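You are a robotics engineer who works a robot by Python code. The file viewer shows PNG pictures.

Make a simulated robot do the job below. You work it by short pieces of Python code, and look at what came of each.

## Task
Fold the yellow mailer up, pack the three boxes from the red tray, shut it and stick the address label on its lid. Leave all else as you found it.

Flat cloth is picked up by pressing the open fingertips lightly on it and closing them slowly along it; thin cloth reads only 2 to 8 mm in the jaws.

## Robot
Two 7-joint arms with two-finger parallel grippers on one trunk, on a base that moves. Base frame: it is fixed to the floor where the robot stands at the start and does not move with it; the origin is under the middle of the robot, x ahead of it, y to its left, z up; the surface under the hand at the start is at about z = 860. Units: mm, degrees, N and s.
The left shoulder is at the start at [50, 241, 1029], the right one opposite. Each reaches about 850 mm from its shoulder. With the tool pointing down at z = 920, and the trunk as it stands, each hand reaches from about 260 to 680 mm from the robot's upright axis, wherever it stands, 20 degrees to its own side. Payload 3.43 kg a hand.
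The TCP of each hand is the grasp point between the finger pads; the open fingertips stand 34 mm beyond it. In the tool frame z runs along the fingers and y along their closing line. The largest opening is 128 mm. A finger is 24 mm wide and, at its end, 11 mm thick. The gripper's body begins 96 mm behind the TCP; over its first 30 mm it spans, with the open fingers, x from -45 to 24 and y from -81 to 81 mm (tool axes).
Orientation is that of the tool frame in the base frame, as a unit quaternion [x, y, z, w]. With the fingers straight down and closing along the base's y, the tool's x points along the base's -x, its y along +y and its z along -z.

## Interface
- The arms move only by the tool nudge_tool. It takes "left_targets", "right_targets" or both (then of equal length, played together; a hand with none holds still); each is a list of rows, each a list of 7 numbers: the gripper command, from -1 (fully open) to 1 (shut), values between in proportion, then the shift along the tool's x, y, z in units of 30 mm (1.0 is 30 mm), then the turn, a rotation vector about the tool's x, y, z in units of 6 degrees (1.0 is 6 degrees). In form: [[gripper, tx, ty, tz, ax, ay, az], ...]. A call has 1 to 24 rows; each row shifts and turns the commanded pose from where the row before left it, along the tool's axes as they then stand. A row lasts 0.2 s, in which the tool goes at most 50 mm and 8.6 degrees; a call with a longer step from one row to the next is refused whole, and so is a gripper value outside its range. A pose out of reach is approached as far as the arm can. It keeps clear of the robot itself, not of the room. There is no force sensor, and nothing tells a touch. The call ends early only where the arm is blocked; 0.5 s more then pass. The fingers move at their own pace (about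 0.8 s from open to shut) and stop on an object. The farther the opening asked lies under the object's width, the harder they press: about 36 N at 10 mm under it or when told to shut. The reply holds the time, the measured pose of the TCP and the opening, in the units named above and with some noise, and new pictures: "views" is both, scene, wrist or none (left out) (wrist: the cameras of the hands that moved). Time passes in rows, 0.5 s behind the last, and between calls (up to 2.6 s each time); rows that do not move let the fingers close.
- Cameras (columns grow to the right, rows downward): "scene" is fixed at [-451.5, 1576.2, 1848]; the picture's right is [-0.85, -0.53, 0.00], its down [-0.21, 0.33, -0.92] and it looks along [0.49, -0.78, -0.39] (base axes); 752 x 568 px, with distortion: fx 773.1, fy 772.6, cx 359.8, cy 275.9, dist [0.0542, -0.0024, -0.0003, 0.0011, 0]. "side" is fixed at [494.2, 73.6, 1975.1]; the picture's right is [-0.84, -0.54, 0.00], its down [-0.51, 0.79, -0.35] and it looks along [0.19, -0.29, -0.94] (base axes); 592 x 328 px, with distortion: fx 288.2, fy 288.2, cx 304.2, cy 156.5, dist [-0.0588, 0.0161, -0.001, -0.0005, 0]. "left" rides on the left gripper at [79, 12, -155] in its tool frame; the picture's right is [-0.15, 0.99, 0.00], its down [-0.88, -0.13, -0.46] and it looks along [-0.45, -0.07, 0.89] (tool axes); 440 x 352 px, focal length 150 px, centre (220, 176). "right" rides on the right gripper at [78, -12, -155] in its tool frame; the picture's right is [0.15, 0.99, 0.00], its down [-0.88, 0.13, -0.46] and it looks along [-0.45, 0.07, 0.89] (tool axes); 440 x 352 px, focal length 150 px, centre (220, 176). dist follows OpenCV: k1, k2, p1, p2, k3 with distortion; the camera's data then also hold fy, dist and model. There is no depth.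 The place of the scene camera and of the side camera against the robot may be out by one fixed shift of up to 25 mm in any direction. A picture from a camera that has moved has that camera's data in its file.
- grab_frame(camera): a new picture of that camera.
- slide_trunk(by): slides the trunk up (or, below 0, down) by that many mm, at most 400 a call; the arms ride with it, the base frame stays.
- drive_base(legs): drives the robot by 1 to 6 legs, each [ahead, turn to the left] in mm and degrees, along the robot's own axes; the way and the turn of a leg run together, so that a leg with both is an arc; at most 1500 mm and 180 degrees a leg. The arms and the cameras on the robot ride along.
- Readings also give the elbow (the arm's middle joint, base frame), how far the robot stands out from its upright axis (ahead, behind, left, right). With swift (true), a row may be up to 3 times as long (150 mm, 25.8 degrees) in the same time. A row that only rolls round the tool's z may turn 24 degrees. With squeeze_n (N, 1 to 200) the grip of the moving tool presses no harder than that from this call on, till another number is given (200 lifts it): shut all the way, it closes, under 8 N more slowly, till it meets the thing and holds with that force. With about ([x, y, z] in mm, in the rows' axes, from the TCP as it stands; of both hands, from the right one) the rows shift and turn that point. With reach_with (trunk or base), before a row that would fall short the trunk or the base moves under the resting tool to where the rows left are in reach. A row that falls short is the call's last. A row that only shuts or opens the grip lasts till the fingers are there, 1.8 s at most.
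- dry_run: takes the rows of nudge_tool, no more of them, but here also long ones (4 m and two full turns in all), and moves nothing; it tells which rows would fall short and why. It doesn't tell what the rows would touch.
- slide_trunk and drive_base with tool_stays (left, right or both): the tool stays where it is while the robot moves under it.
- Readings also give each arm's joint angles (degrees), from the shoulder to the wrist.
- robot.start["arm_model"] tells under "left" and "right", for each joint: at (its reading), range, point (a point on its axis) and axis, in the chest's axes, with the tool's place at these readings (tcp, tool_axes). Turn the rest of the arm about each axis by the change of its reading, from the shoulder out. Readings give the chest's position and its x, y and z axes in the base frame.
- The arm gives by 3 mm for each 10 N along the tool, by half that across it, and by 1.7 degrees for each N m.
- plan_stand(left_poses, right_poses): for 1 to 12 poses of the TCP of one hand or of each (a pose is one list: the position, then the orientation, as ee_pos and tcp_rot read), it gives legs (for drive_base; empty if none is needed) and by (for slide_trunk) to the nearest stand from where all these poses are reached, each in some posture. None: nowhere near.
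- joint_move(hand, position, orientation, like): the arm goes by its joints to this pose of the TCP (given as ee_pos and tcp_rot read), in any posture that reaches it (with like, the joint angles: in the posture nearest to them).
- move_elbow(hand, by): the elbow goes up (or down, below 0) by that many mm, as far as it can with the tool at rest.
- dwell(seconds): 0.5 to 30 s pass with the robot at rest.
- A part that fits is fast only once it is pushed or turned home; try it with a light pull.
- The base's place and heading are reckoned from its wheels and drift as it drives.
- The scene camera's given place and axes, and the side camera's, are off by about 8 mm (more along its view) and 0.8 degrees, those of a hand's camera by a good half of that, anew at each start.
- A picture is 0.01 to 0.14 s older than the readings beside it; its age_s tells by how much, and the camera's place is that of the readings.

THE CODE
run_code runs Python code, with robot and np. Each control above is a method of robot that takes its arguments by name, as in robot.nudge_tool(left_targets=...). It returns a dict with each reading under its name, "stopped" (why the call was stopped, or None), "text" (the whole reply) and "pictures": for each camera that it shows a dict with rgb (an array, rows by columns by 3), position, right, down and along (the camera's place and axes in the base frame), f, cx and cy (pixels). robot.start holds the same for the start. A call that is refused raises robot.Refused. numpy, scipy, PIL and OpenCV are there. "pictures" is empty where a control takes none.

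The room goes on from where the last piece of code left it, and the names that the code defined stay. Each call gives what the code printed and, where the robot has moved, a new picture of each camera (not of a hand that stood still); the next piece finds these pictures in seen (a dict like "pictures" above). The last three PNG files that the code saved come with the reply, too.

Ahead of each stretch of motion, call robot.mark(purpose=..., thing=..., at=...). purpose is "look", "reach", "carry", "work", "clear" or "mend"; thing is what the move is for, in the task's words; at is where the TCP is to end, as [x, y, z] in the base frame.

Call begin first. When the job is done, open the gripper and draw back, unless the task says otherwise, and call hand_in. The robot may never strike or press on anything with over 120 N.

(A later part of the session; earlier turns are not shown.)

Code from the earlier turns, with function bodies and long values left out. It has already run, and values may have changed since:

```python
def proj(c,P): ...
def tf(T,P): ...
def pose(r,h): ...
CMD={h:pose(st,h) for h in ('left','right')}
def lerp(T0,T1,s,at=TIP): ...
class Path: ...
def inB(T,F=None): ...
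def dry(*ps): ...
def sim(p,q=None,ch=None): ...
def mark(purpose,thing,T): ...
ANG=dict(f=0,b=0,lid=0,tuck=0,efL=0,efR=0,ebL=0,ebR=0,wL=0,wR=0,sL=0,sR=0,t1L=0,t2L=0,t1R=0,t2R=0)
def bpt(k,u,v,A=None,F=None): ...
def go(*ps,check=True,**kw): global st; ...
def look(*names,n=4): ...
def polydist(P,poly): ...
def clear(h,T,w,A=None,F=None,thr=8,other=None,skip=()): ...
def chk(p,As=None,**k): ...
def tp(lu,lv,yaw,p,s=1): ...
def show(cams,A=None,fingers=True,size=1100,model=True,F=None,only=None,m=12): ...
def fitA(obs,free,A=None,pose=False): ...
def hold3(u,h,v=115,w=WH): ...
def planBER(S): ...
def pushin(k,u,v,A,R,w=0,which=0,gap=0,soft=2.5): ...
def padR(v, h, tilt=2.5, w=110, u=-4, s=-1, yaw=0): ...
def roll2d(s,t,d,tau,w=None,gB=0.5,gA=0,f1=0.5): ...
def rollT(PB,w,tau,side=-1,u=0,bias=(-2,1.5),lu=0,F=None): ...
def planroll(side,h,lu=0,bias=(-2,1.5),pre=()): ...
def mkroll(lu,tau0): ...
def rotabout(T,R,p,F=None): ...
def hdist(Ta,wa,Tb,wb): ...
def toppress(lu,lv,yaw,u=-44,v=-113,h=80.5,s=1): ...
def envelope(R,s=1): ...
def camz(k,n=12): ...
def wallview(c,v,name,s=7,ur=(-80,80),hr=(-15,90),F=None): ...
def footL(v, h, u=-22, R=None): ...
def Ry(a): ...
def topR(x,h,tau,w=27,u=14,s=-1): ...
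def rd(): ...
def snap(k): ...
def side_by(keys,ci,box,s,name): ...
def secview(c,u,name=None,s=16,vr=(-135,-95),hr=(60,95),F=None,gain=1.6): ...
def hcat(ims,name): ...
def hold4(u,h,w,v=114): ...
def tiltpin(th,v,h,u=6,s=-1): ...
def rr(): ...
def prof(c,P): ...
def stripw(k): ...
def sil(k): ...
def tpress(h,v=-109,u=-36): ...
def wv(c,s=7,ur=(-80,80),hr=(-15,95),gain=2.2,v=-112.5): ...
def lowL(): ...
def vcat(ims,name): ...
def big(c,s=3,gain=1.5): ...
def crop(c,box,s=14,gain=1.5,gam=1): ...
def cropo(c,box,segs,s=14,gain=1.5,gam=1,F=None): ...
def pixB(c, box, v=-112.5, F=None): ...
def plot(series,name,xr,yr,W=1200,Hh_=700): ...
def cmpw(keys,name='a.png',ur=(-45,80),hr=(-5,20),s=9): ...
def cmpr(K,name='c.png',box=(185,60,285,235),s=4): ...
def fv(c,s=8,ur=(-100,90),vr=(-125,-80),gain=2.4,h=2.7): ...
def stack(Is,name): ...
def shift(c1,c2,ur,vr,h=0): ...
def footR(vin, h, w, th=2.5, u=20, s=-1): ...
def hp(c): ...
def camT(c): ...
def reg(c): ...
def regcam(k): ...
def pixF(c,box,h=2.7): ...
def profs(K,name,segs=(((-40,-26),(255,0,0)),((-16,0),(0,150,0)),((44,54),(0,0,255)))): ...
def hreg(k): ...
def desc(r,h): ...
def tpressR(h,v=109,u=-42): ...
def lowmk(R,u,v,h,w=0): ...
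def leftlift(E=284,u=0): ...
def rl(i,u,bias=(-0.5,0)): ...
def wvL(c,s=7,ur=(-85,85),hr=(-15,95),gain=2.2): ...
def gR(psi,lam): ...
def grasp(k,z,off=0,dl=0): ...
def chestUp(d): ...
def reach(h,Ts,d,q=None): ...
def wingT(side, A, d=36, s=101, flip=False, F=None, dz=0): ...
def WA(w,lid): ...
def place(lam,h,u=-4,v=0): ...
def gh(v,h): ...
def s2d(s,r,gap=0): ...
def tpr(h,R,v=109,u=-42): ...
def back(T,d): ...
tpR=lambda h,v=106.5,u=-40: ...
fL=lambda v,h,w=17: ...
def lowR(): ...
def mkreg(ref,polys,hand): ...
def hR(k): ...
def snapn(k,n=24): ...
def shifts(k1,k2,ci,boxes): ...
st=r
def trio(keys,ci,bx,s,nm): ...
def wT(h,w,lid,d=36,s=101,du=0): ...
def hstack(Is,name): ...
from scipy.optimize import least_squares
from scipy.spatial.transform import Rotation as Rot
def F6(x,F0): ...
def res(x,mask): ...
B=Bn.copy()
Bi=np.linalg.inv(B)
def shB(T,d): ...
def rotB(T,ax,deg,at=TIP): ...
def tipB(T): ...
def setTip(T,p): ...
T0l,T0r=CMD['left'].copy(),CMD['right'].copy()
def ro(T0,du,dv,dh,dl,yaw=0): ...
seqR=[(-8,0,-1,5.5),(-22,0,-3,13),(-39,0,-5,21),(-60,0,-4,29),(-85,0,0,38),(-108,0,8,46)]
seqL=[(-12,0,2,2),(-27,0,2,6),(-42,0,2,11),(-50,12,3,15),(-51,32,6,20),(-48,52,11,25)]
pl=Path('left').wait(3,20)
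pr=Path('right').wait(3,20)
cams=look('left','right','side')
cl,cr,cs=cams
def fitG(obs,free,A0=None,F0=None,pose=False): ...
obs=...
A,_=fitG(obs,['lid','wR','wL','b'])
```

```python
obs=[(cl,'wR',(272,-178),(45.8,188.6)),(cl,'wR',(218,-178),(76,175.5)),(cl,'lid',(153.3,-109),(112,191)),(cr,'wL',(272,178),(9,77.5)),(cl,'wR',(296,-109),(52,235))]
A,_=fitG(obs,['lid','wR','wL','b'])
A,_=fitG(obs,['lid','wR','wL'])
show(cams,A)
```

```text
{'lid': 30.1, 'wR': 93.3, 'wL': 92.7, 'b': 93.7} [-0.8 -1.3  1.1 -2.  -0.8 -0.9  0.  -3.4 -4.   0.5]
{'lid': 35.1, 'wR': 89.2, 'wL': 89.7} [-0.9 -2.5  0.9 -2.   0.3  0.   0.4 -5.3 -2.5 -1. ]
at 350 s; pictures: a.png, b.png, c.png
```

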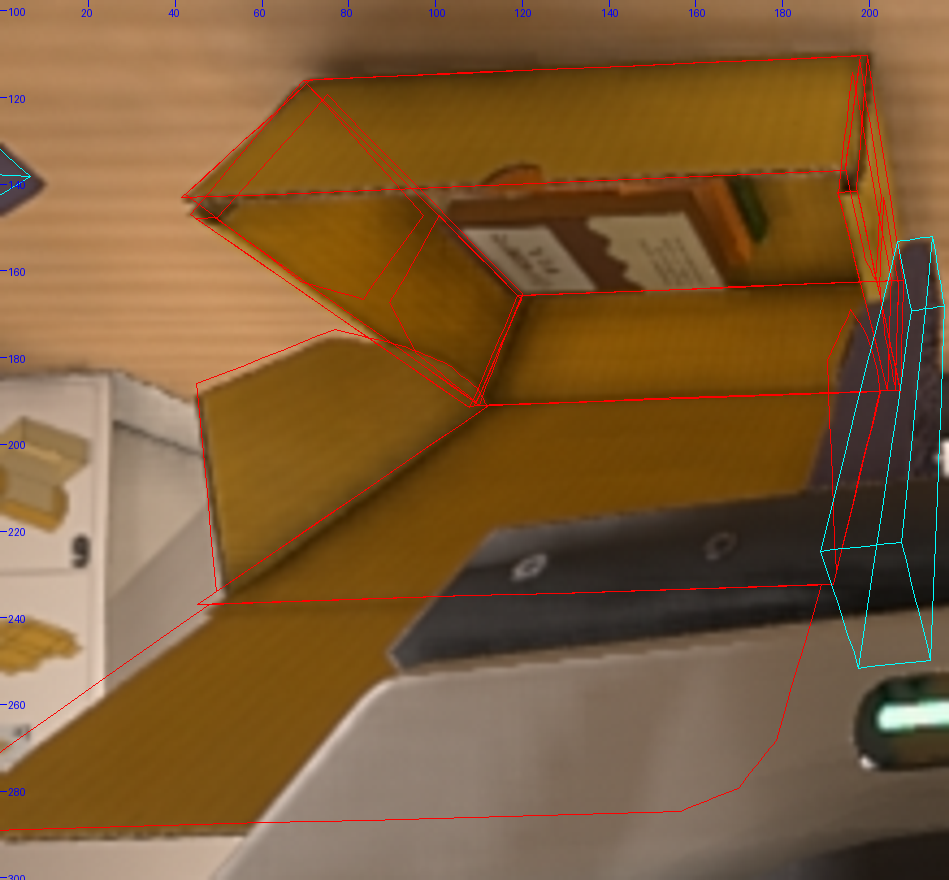

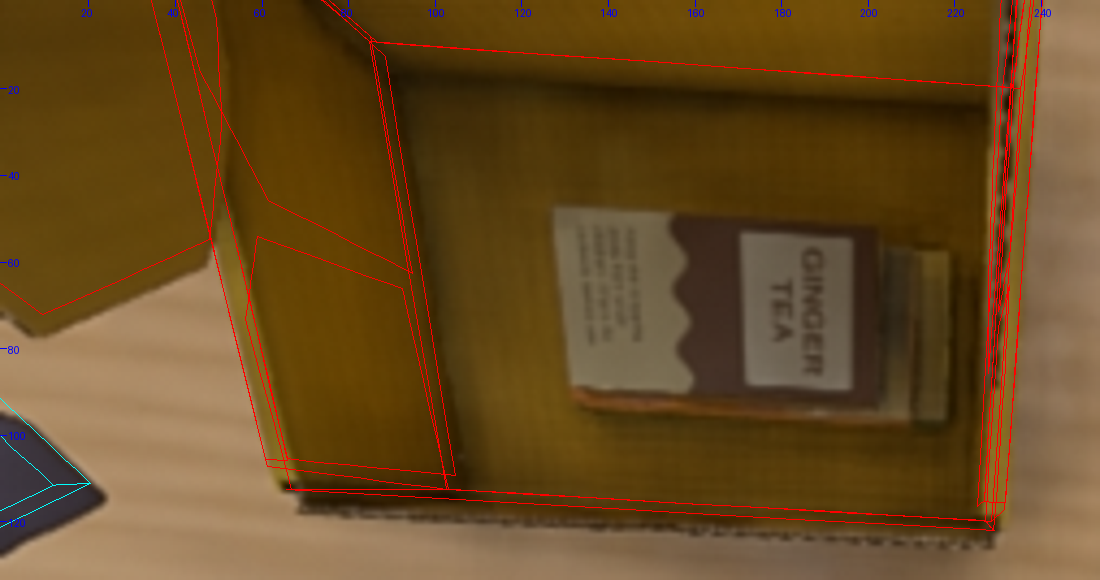

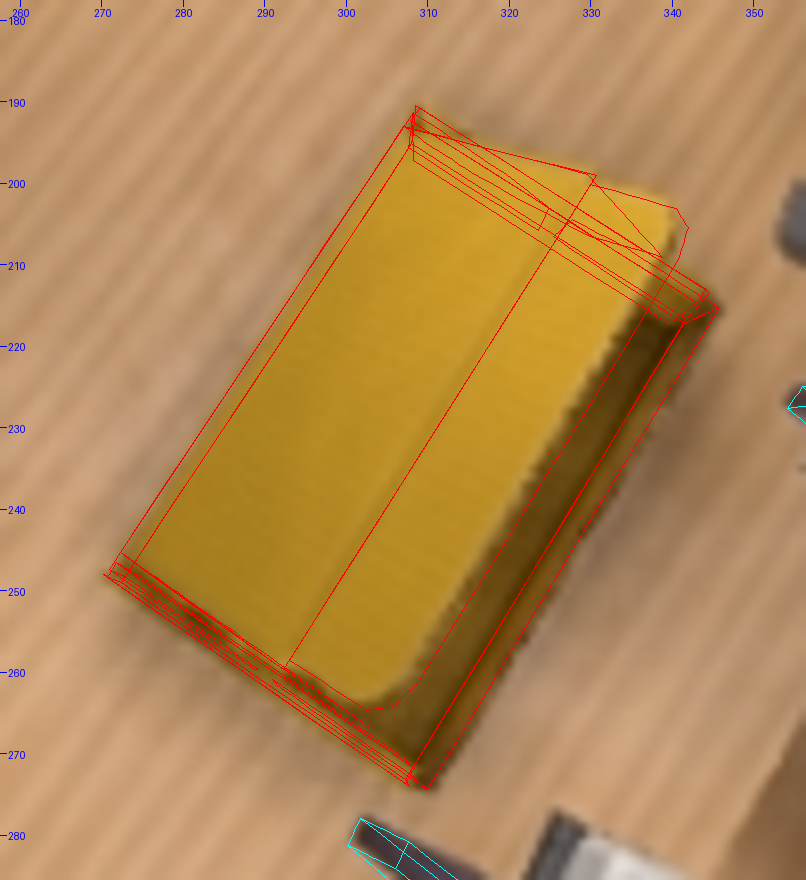

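```python
ANG.update({'lid':33.5,'b':90.5,'wL':89,'wR':89,'tuck':0})
def TA(phi,th,A=None):
    A=dict(ANG if A is None else A);A['lid']=phi-(A['b']-90);A['tuck']=th;return A
def Rlam(lam,side=0):
    l=np.radians(lam);z=np.array([np.sin(l),0,-np.cos(l)]);x=np.array([0,1.,0]);y=np.cross(z,x)
    Rm=np.c_[x,y,z]
    return Rm@Rot.from_rotvec([0,np.radians(side),0]).as_matrix()
def mkB(Rm,p,at):
    T=np.eye(4);T[:3,:3]=Rm;T[:3,3]=np.array(p,float)-Rm@np.array(at,float);return B@T
RO=np.array([1.0,-3.5,1.5])
def tuckT(phi,th,d,lam,w=18,v=55,off=0,A=None):
    A=TA(phi,th,A);psi=np.radians(phi+th);n=np.array([np.cos(psi),0,np.sin(psi)])
    a=lam-(phi+th-90)
    dd,at=(d,(0,w/2,34)) if a>=0 else (d-11,(0,w/2+11,34))
    p=tf(Bi,bpt('tuck',302+dd,v,A=A,F=B)).ravel()+(1.5+off)*n+RO
    return mkB(Rlam(lam),p,at)
def holdT(u,v,h,out=7,lam=0):
    Rm=Rot.from_rotvec([-np.radians(out),0,0]).as_matrix()@Rlam(lam)
    return mkB(Rm,(u,v,h),(0,0,34))
Th=holdT(35,152,102,9);print(np.round(inB(Th),2))
S0=tuckT(34,0,61,10,off=3)
print(np.round(tipB(S0),1))
pl=Path('left');pr=Path('right')
L0=CMD['left'];R0_=CMD['right']
def mid(T0,T1,s,p): return setTip(lerp(T0,T1,s),p)
pl.via([mid(L0,Th,.4,(-55,190,120)),mid(L0,Th,.85,(0,180,115)),Th],w=0,v=35,a=8)
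pr.via([mid(R0_,S0,.35,(-135,-70,190)),mid(R0_,S0,.8,(-105,10,272)),shB(back(S0,32),(-4,0,0)),S0],w=40,v=40,a=8)
print(len(pl.P),len(pr.P))
print(pl.P[0])
sim(pl);sim(pr)
chk(pl,thr=10);chk(pr,thr=10)
print(hdist(Th,0,S0,40))
```

```text
[[ -0.     1.    -0.    35.  ]
 [  0.99  -0.    -0.16 157.32]
 [ -0.16   0.    -0.99 135.58]
 [  0.     0.     0.     1.  ]]
[-46.1  51.5 254.6]
13 13
(array([[  -0.87,    0.03,    0.48,  432.35],
       [   0.01,    1.  ,   -0.04,  130.86],
       [  -0.48,   -0.03,   -0.87, 1007.8 ],
       [   0.  ,    0.  ,    0.  ,    1.  ]]), 18.46153846153846)
[(7, 0), (8, 0), (10, 0), (12, 0), (15, 0), (19, 0), (23, 0), (28, 0), (33, 0), (39, 0), (43, 0), (40, 0), (37, 0)] [  97.   30. -100.   82.  103.  -78.  -40.]
[(12, 0), (14, 0), (16, 0), (18, 0), (21, 0), (24, 0), (26, 0), (25, 0), (24, 0), (23, 0), (23, 0), (23, 0), (26, 0)] [118.  10. -94.  89. -72.  89. -12.]
0 [-75, 163, 118] 18 []
1 [-70, 170, 119] 17 []
2 [-65, 176, 119] 15 []
3 [-60, 181, 119] 14 []
4 [-53, 184, 119] 12 []
5 [-46, 186, 119] 11 []
6 [-38, 186, 118] 9 []
7 [-29, 185, 118] 8 []
8 [-19, 183, 117] 6 []
9 [-9, 180, 115] 5 []
10 [3, 175, 113] 3 []
11 [17, 166, 108] 2 []
12 [35, 152, 102] 0 []
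0 [-137, -102, 132] 22 []
1 [-136, -92, 149] 23 []
2 [-135, -82, 166] 25 []
3 [-133, -71, 183] 26 []
4 [-130, -59, 198] 28 []
5 [-126, -46, 214] 29 []
6 [-121, -32, 229] 31 []
7 [-115, -18, 243] 32 []
8 [-108, -3, 256] 34 []
9 [-98, 12, 268] 35 []
10 [-84, 27, 278] 37 []
11 [-64, 44, 281] 38 []
12 [-46, 52, 255] 40 []
69.7205981661122
at 350 s; pictures: none, as the robot has not moved
```

```python
pl=Path('left');pr=Path('right')
pl.via([mid(L0,Th,.4,(-55,190,120)),mid(L0,Th,.85,(0,180,115)),Th],w=0,n=14)
pr.via([mid(R0_,S0,.35,(-135,-70,190)),mid(R0_,S0,.8,(-105,15,272)),shB(back(S0,24),(-8,0,0))],w=40,n=12).to(S0,40,n=2)
for T,w in pr.P[-4:]: print(np.round(tipB(T)),clear('right',T,w,thr=10))
mark('reach','tuck flap of the yellow mailer',S0)
r=go(pl,pr)
cams=look('left','right','side')
show(cams)
```

```text
[-75.  38. 276.] []
[-58.  52. 278.] []
[-52.  52. 266.] []
[-46.  52. 255.] []
16 rows: every row is in reach
t 354.2 stopped None chest [28.9, 0.2, 1218.0] [33.8, 1.8, 0.1]
left tipB [ 36.1 151.1 102.5] err(B) [ 1.  -1.   0.5] rot [-0.2  0.2 -0.1] w 0.0 q [106, 28, -112, 82, 112, -71, -42]
right tipB [-47.5  54.7 251.3] err(B) [-1.2  3.3 -3.3] rot [ 0.3 -0.1 -0.1] w 40.2 q [111, 9, -86, 88, -80, 96, -10]
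at 354 s; pictures: scene, right, left, side, a.png, b.png, c.png
```

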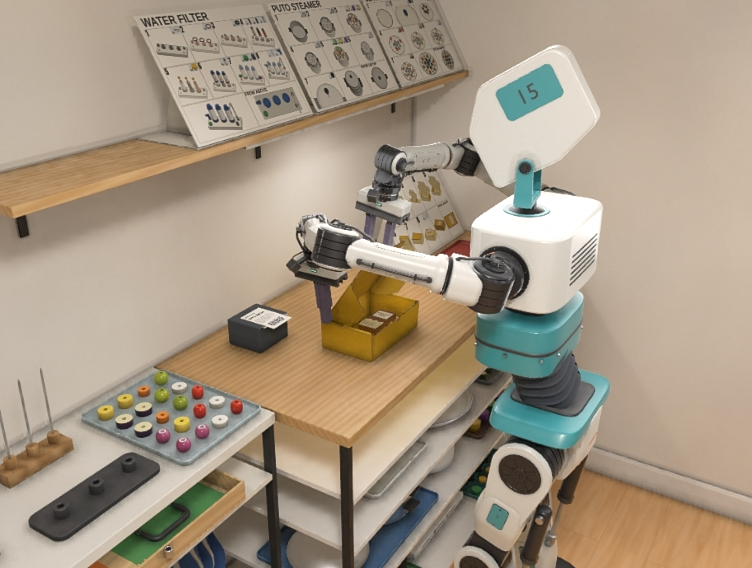

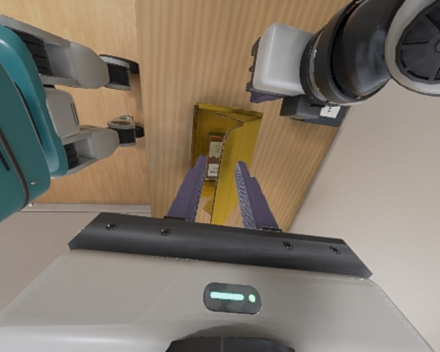

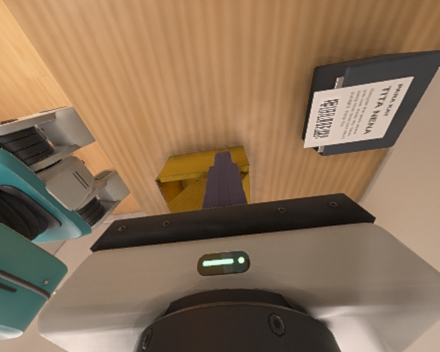

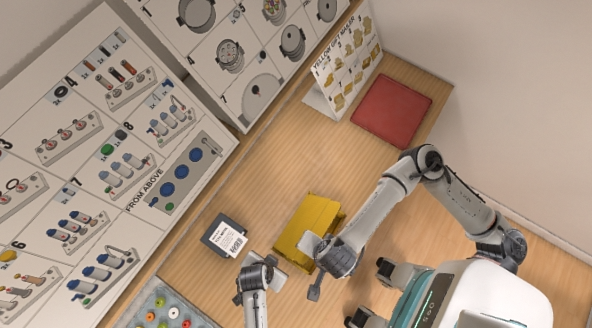

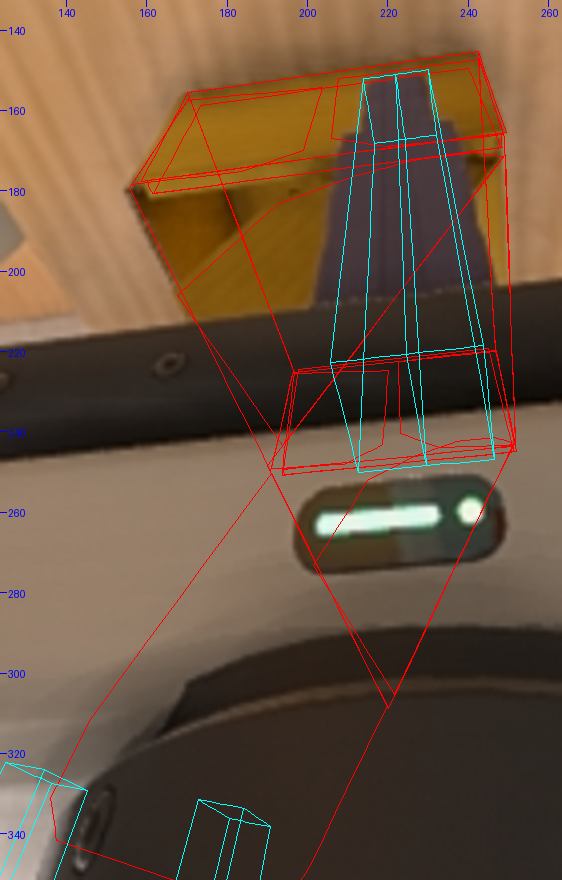

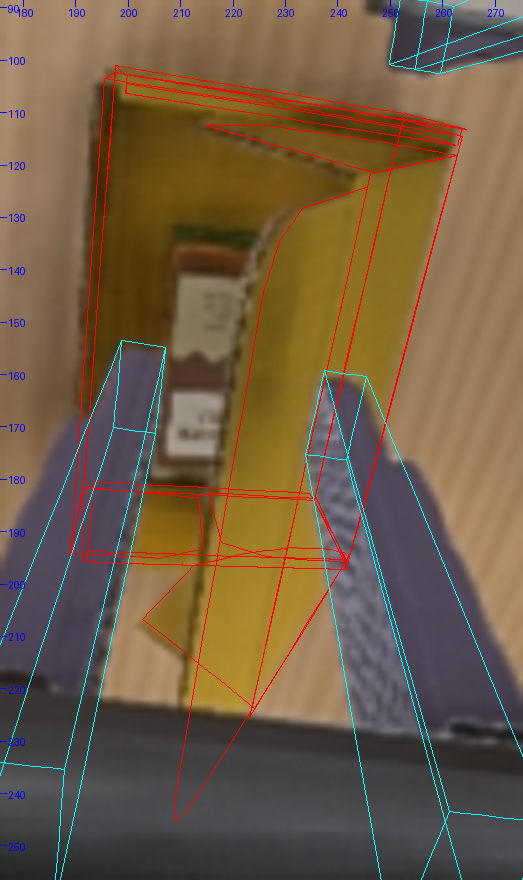

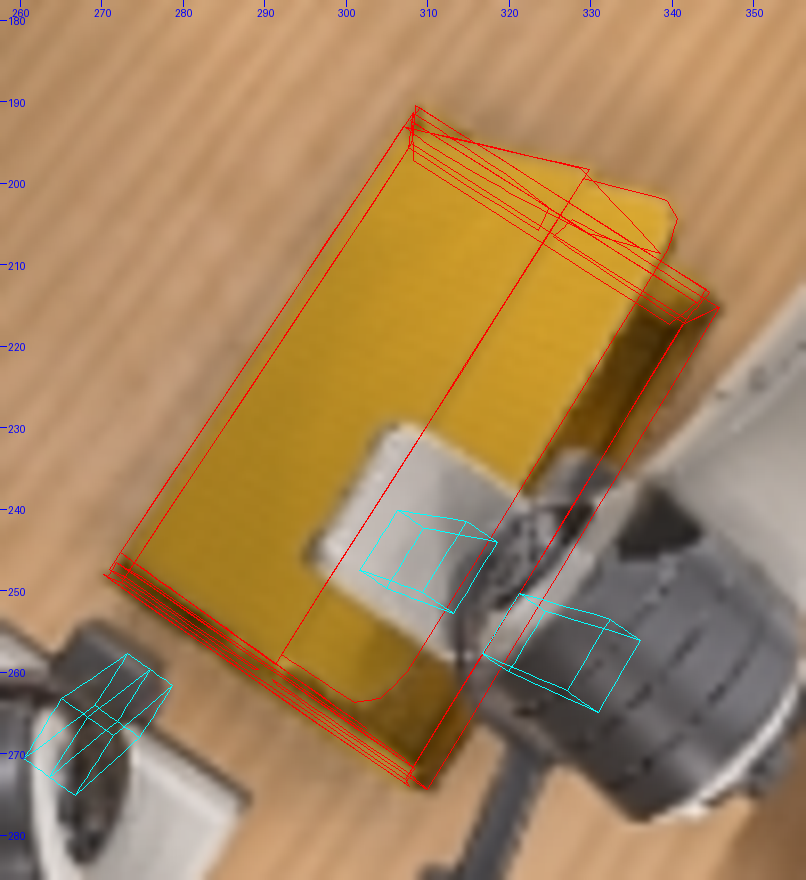

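```python
seq=[(36,0,10),(40,2,10),(45,4,10),(50,7,10),(54,9,10),(57,11,10),(58,14,11),(58.5,20,15),(58.5,27,21),(58.5,34,26)]
pr=Path('right');pl=Path('left')
for ph,th,lam in seq: pr.to(tuckT(ph,th,61,lam,w=15),15,n=1)
LH=holdT(35,126.8,66.5,7)
for T in [holdT(35,150,101,9),holdT(35,142,98,8),holdT(35,133,93,7),holdT(35,127.6,87,7),holdT(35,127.6,79,7),holdT(35,127.2,72,7),LH]: pl.to(T,0,n=1)
pl.wait(3)
for (Tl,_),(Tr,_),(ph,th,lam) in zip(pl.P,pr.P,seq):
    print(np.round(tipB(Tl)),np.round(tipB(Tr)),clear('left',Tl,0,TA(ph-3,th),thr=6),round(hdist(Tl,0,Tr,15)))
print(len(pl.P),len(pr.P))
sim(pr)
```

```text
[ 35. 150. 101.] [-53.  51. 249.] [] 75
[ 35. 142.  98.] [-66.  51. 239.] [] 73
[ 35. 133.  93.] [-81.  51. 225.] [] 69
[ 35. 128.  87.] [-95.  51. 209.] [] 72
[ 35. 128.  79.] [-105.   52.  195.] ['tip-sL 2', 'tip-t1L 1', 'tip-t2L 3'] 79
[ 35. 127.  72.] [-112.   52.  184.] ['tip-ebL 2', 'tip-wL 6', 'tip-sL 1', 'tip-t1L 0', 'tip-t2L 2'] 83
[ 35. 127.  66.] [-115.   51.  177.] ['tip-ebL 1', 'tip-wL 5', 'tip-sL 1', 'tip-t1L 1', 'tip-t2L 2'] 86
[ 35. 127.  66.] [-117.   51.  169.] ['tip-ebL 1', 'tip-wL 5', 'tip-sL 1', 'tip-t1L 1', 'tip-t2L 2'] 89
[ 35. 127.  66.] [-118.   51.  161.] ['tip-ebL 1', 'tip-wL 5', 'tip-sL 1', 'tip-t1L 1', 'tip-t2L 2'] 93
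[ 35. 127.  66.] [-118.   51.  153.] ['tip-ebL 1', 'tip-wL 5', 'tip-sL 1', 'tip-t1L 1', 'tip-t2L 2'] 96
10 10
[(20, 0), (23, 0), (25, 0), (27, 0), (29, 0), (31, 0), (32, 0), (31, 0), (26, 0), (23, 0)] [ 117.    7. -102.  121.  -96.   79.   25.]
at 354 s; pictures: none, as the robot has not moved
```

```python
mark('work','tuck flap of the yellow mailer',pr.P[-1][0])
r=go(pl,pr)
ANG.update(TA(58.5,34))
cams=look('left','right','side')
show(cams)
```

```text
10 rows: every row is in reach
t 356.6 stopped None chest [25.4, -0.4, 1218.4] [33.8, 1.8, 0.1]
left tipB [ 37.2 126.3  81. ] err(B) [ 2.1 -0.1 14.5] rot [-0.2 -0.5 -0.2] w 0.0 q [103, 23, -114, 79, 111, -69, -40]
right tipB [-122.4   54.   152.4] err(B) [-4.3  2.4 -0.7] rot [-0.1  0.1 -0.1] w 15.1 q [108, 8, -96, 121, -101, 88, 24]
at 357 s; pictures: scene, right, left, side, a.png, b.png, c.png
```

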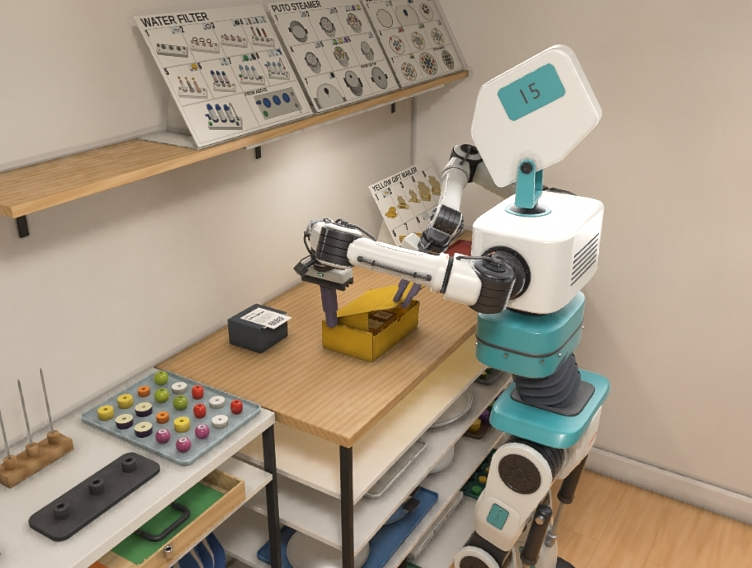

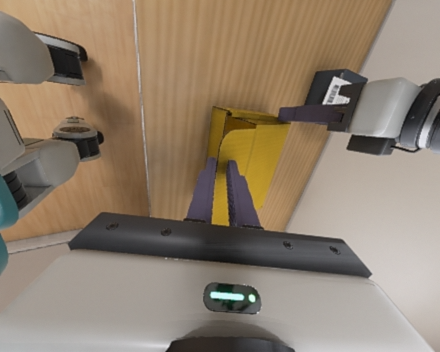

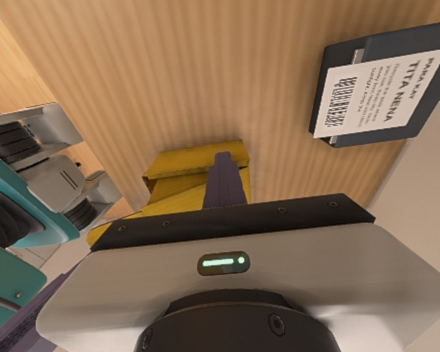

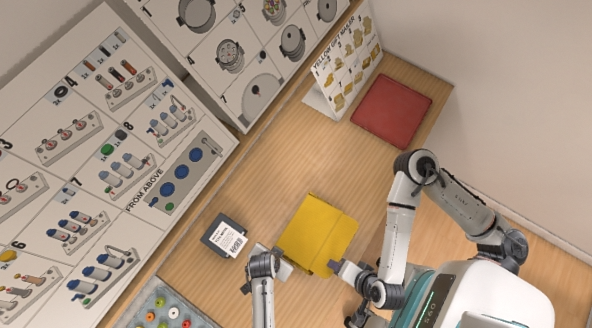

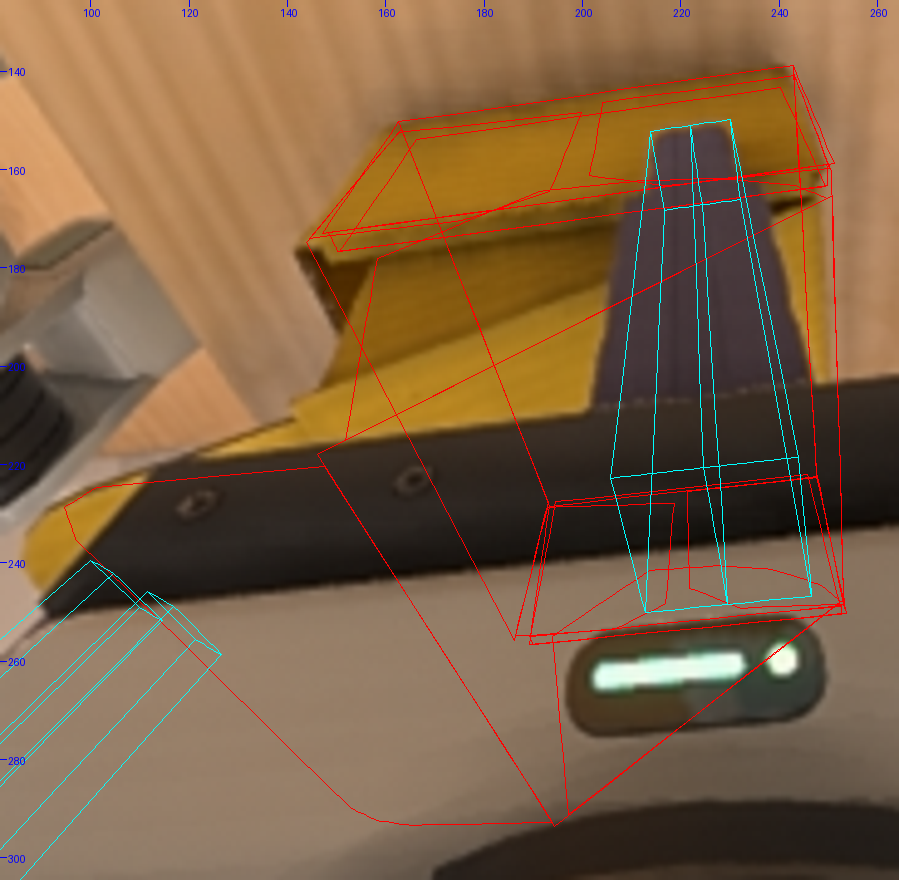

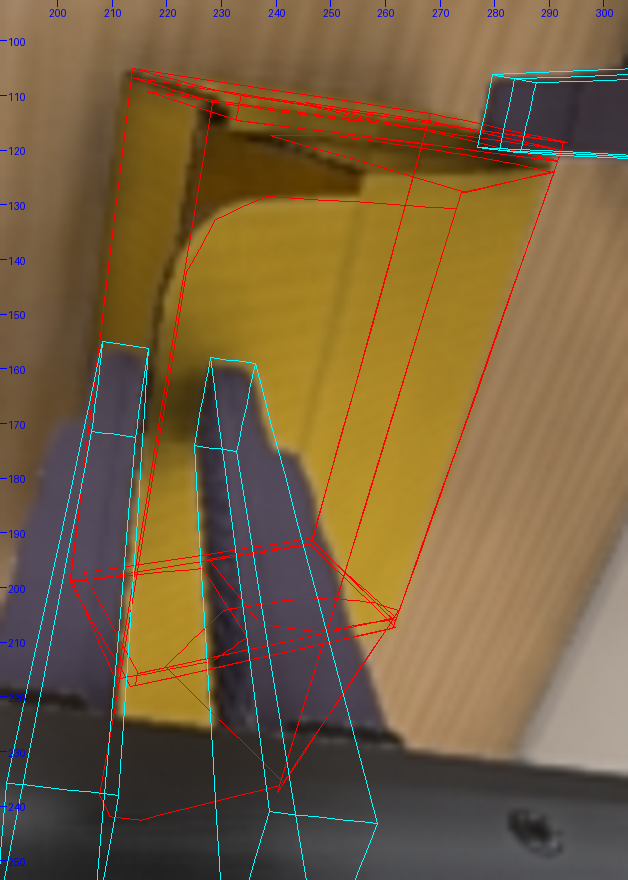

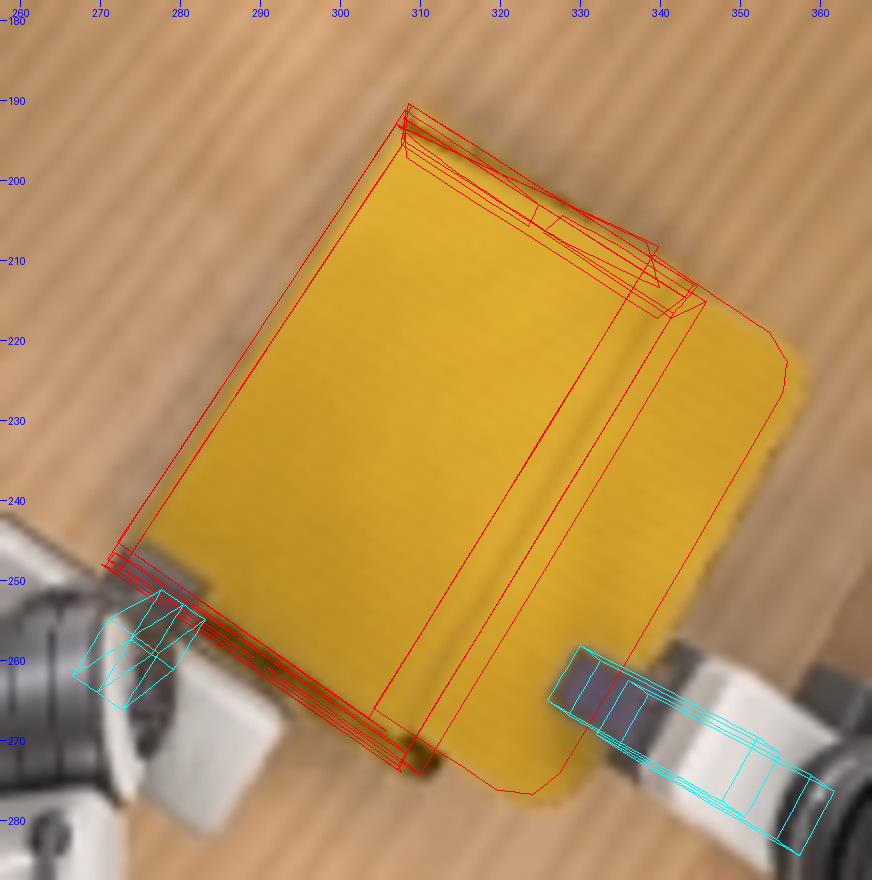

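```python
cl,cr,cs=cams
snapU=cams
hstack([crop(cl,(80,140,260,250),s=6,gain=1.5),crop(cr,(195,100,300,200),s=7,gain=1.3)],'z1.png')
obs=[(cl,'lid',(302,109),(141,207)),(cr,'lid',(302,109),(256,124.3)),(cl,'lid',(153.3,109),(249,166)),(cr,'lid',(153.3,109),(290,123.5)),
     (cl,'f',(-153,117),(142,175.5)),(cl,'f',(-76,117),(161,151)),(cl,'tuck',(370,98),(87,235)),(cr,'tuck',(370,98),(225,133))]
A,Fx=fitG(obs,['lid','tuck','b'],pose=True)
show(cams[:2],A,F=Fx)
```

```text
{'lid': 67.8, 'tuck': 3.0, 'b': 89.7, 'du': -2.7, 'dv': -0.3, 'dyaw': 0.4} [ 1.5 -1.1  1.1  0.3  0.1 -0.6  0.2  0.2 -0.2  0.1  0.5  1.4 -2.2 -0.8 -0.7  1.4]
at 357 s; pictures: z1.png, a.png, b.png
```

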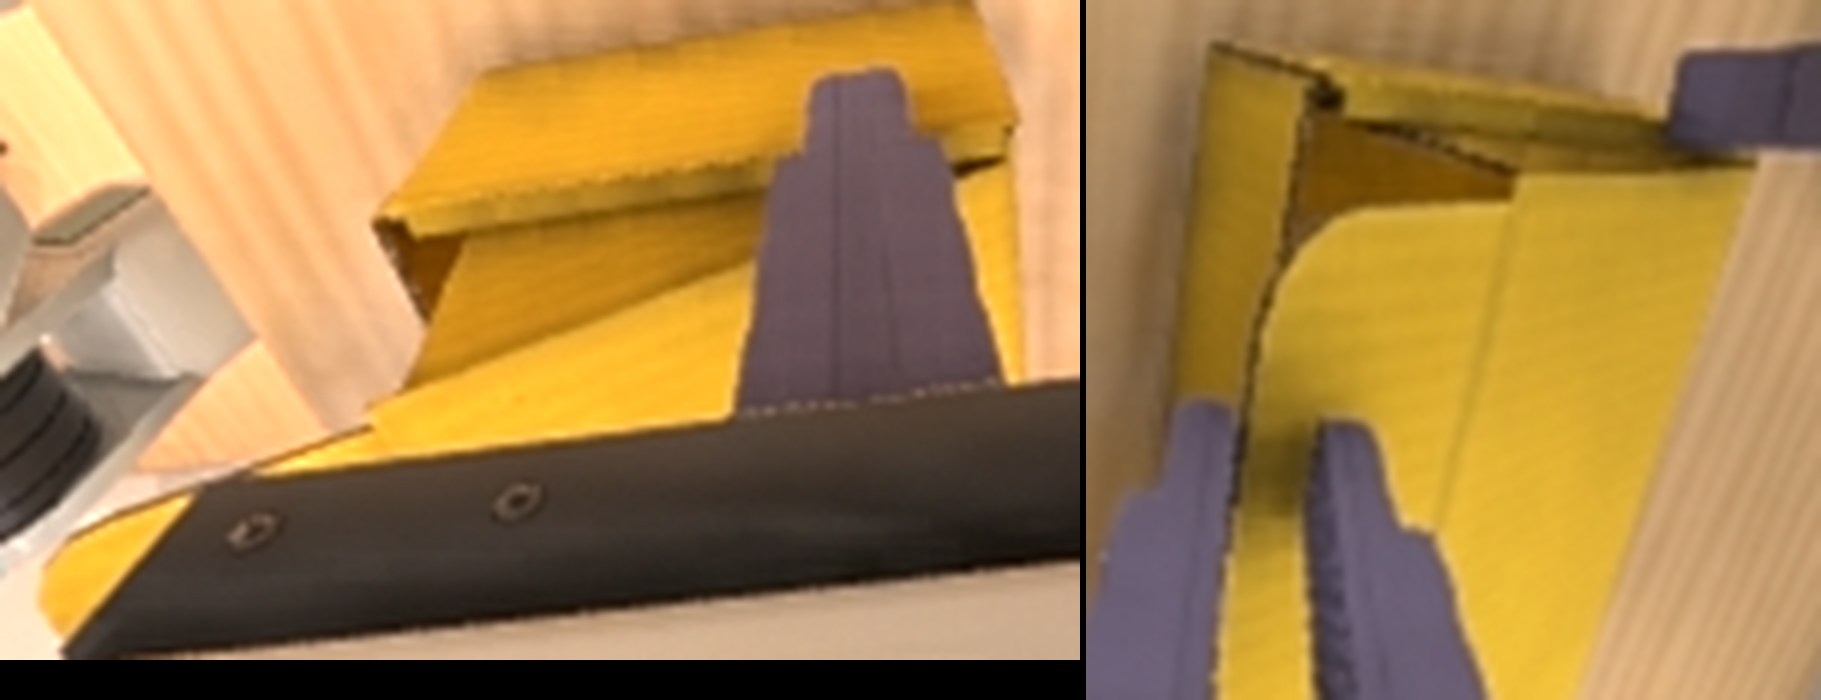

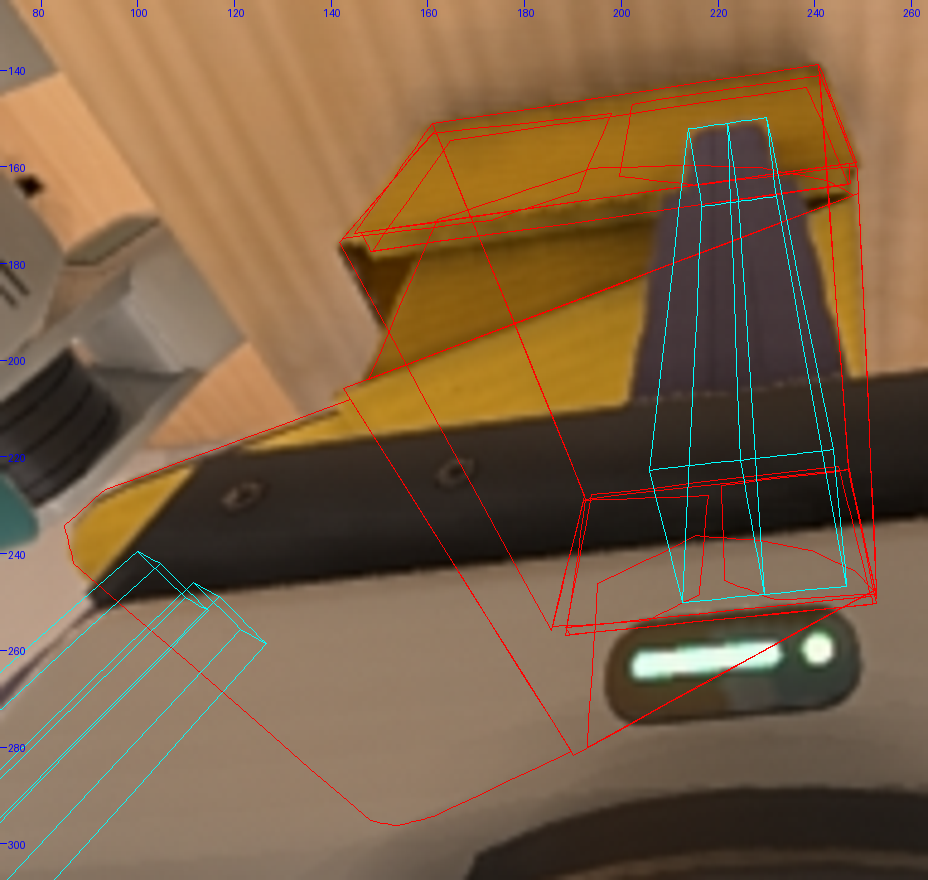

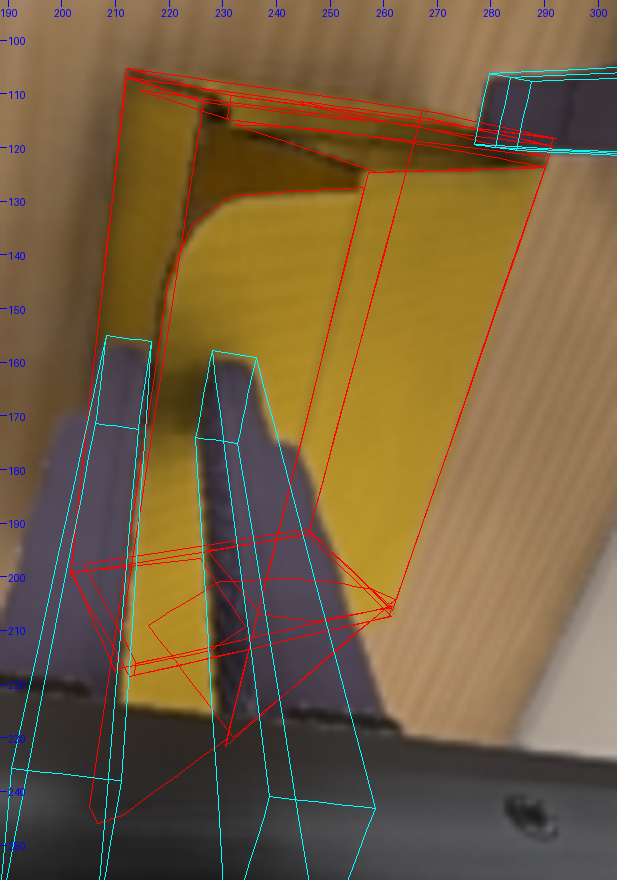

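```python
B=Fx.copy();Bi=np.linalg.inv(B);ANG.update(A)
print(np.round(tipB(CMD['right']),1),np.round(tipB(pose(st,'right')),1),np.round(tipB(pose(st,'left')),1))
print(st['stands out'],st['chest position'],st['right_elbow'],st['left_elbow'])
import io,contextlib
def tryT(h,T,w=15):
    p=Path(h).to(T,w)
    f=io.StringIO()
    with contextlib.redirect_stdout(f): dry(p)
    return f.getvalue().strip()[:230]
for (u,h,lam) in [(-115,150,40),(-110,140,45),(-110,135,50),(-100,120,50),(-138,60,30),(-138,60,35),(-138,60,40),(-138,60,45),(-120,85,45),(-120,85,50)]:
    print(u,h,lam,tryT('right',mkB(Rlam(lam),(u,51,h),(0,0,34))))
```

```text
[-115.1   52.7  153. ] [-119.3   55.2  152.4] [ 40.9 126.4  81. ]
[597.0, 280.0, 416.0, 324.0] [25.4, -0.4, 1218.4] [372.2, -261.7, 1309.8] [365.9, 345.1, 1278.1]
-115 150 40 3 rows: every row is in reach
-110 140 45 3 rows: every row is in reach
-110 135 50 4 rows: right hand would fall short: row 4 (row 4: the arm would meet the robot's body; short by 3.0 mm and 3.0 degrees; no clear posture reaches the last pose from here; it does with the base -100.0 mm ahead and 0.0 to the left; 
-100 120 50 4 rows: every row is in reach
-138 60 30 4 rows: every row is in reach
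-138 60 35 4 rows: every row is in reach
-138 60 40 4 rows: every row is in reach
-138 60 45 4 rows: right hand would fall short: row 4 (row 4: the arm would meet the robot's body; short by 24.0 mm and 4.0 degrees; no clear posture reaches the last pose from here; it does with the base -100.0 mm ahead and 0.0 to the left;
-120 85 45 3 rows: every row is in reach
-120 85 50 4 rows: right hand would fall short: row 4 (row 4: the arm would meet the robot's body; short by 17.0 mm and 5.0 degrees; no clear posture reaches the last pose from here; it does with the base -100.0 mm ahead and 0.0 to the left;
at 357 s; pictures: scene, side
```

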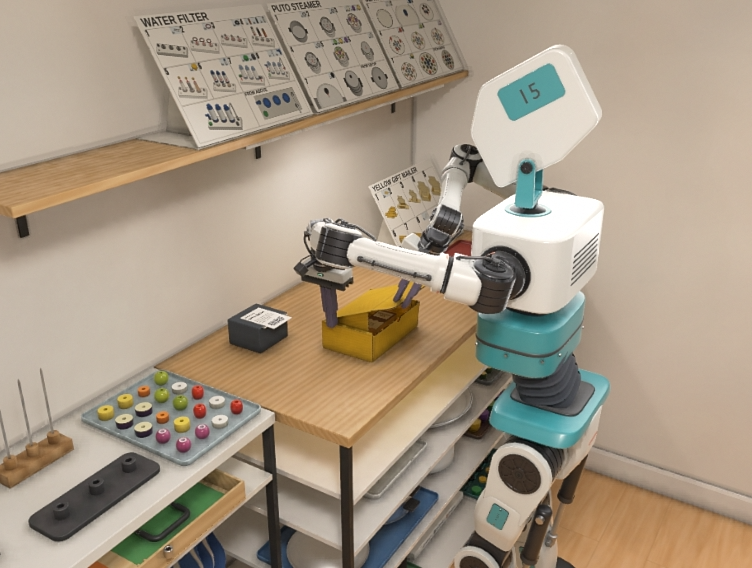

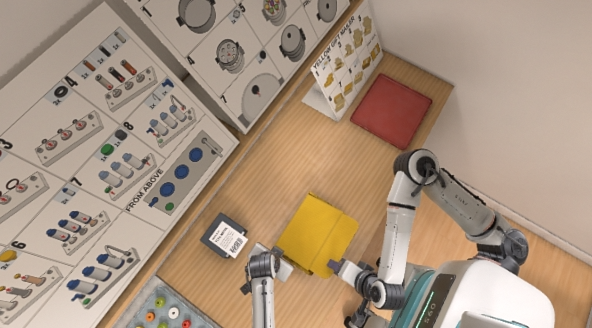

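```python
def forkT(phi,th,lam,b,w=18.5,v=55):
    a=np.radians(lam-(phi+th-90));d1=73-(w-3*np.sin(a))/np.cos(a)
    A=dict(ANG);A['b']=b
    return tuckT(phi,th,d1,lam,w=w,v=v,A=A)
T=forkT(67.5,3,26,89.7,15)
print(np.round(tipB(T),1),np.round(tipB(CMD['right']),1),np.round(tipB(pose(st,'right')),1))
RO=RO+(tipB(CMD['right'])-tipB(T));print(RO)
seq=[(67.3,3,20,88.7),(67,3,14,87.5),(66.5,3,8,86.3)]
pr=Path('right')
for s in seq:
    pr.to(forkT(*s),18.5,n=1);print(np.round(tipB(pr.P[-1][0]),1))
print(len(pr.P))
```

```text
[-117.7   51.5  153.1] [-115.1   52.7  153. ] [-119.3   55.2  152.4]
[ 3.66 -2.31  1.47]
[-112.4   52.7  152.7]
[-111.8   52.7  155. ]
[-110.5   52.7  157.8]
3
at 357 s; pictures: none, as the robot has not moved
```

```python
mark('work','tuck flap of the yellow mailer',pr.P[-1][0])
r=go(pr)
ANG.update({'b':86.3});ANG.update(TA(66.5,3))
cams=look('left','right')
cl,cr=cams
show(cams)
hstack([crop(cl,(80,140,260,250),s=6,gain=1.5),crop(cr,(185,100,300,200),s=7,gain=1.3)],'z1.png')
```

```text
3 rows: every row is in reach
t 357.5 stopped None chest [25.3, -0.4, 1218.4] [33.8, 1.8, 0.1]
left tipB [ 40.9 126.3  81. ] err(B) [ 2.1 -0.3 14.5] rot [-0.2 -0.5 -0.2] w 0.0 q [103, 23, -114, 79, 111, -69, -40]
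right tipB [-117.3   54.5  158.1] err(B) [-6.9  1.8  0.3] rot [-0.2  0.  -0.1] w 19.6 q [104, 11, -91, 107, -85, 88, 5]
at 357 s; pictures: scene, right, side, a.png, b.png, z1.png
```

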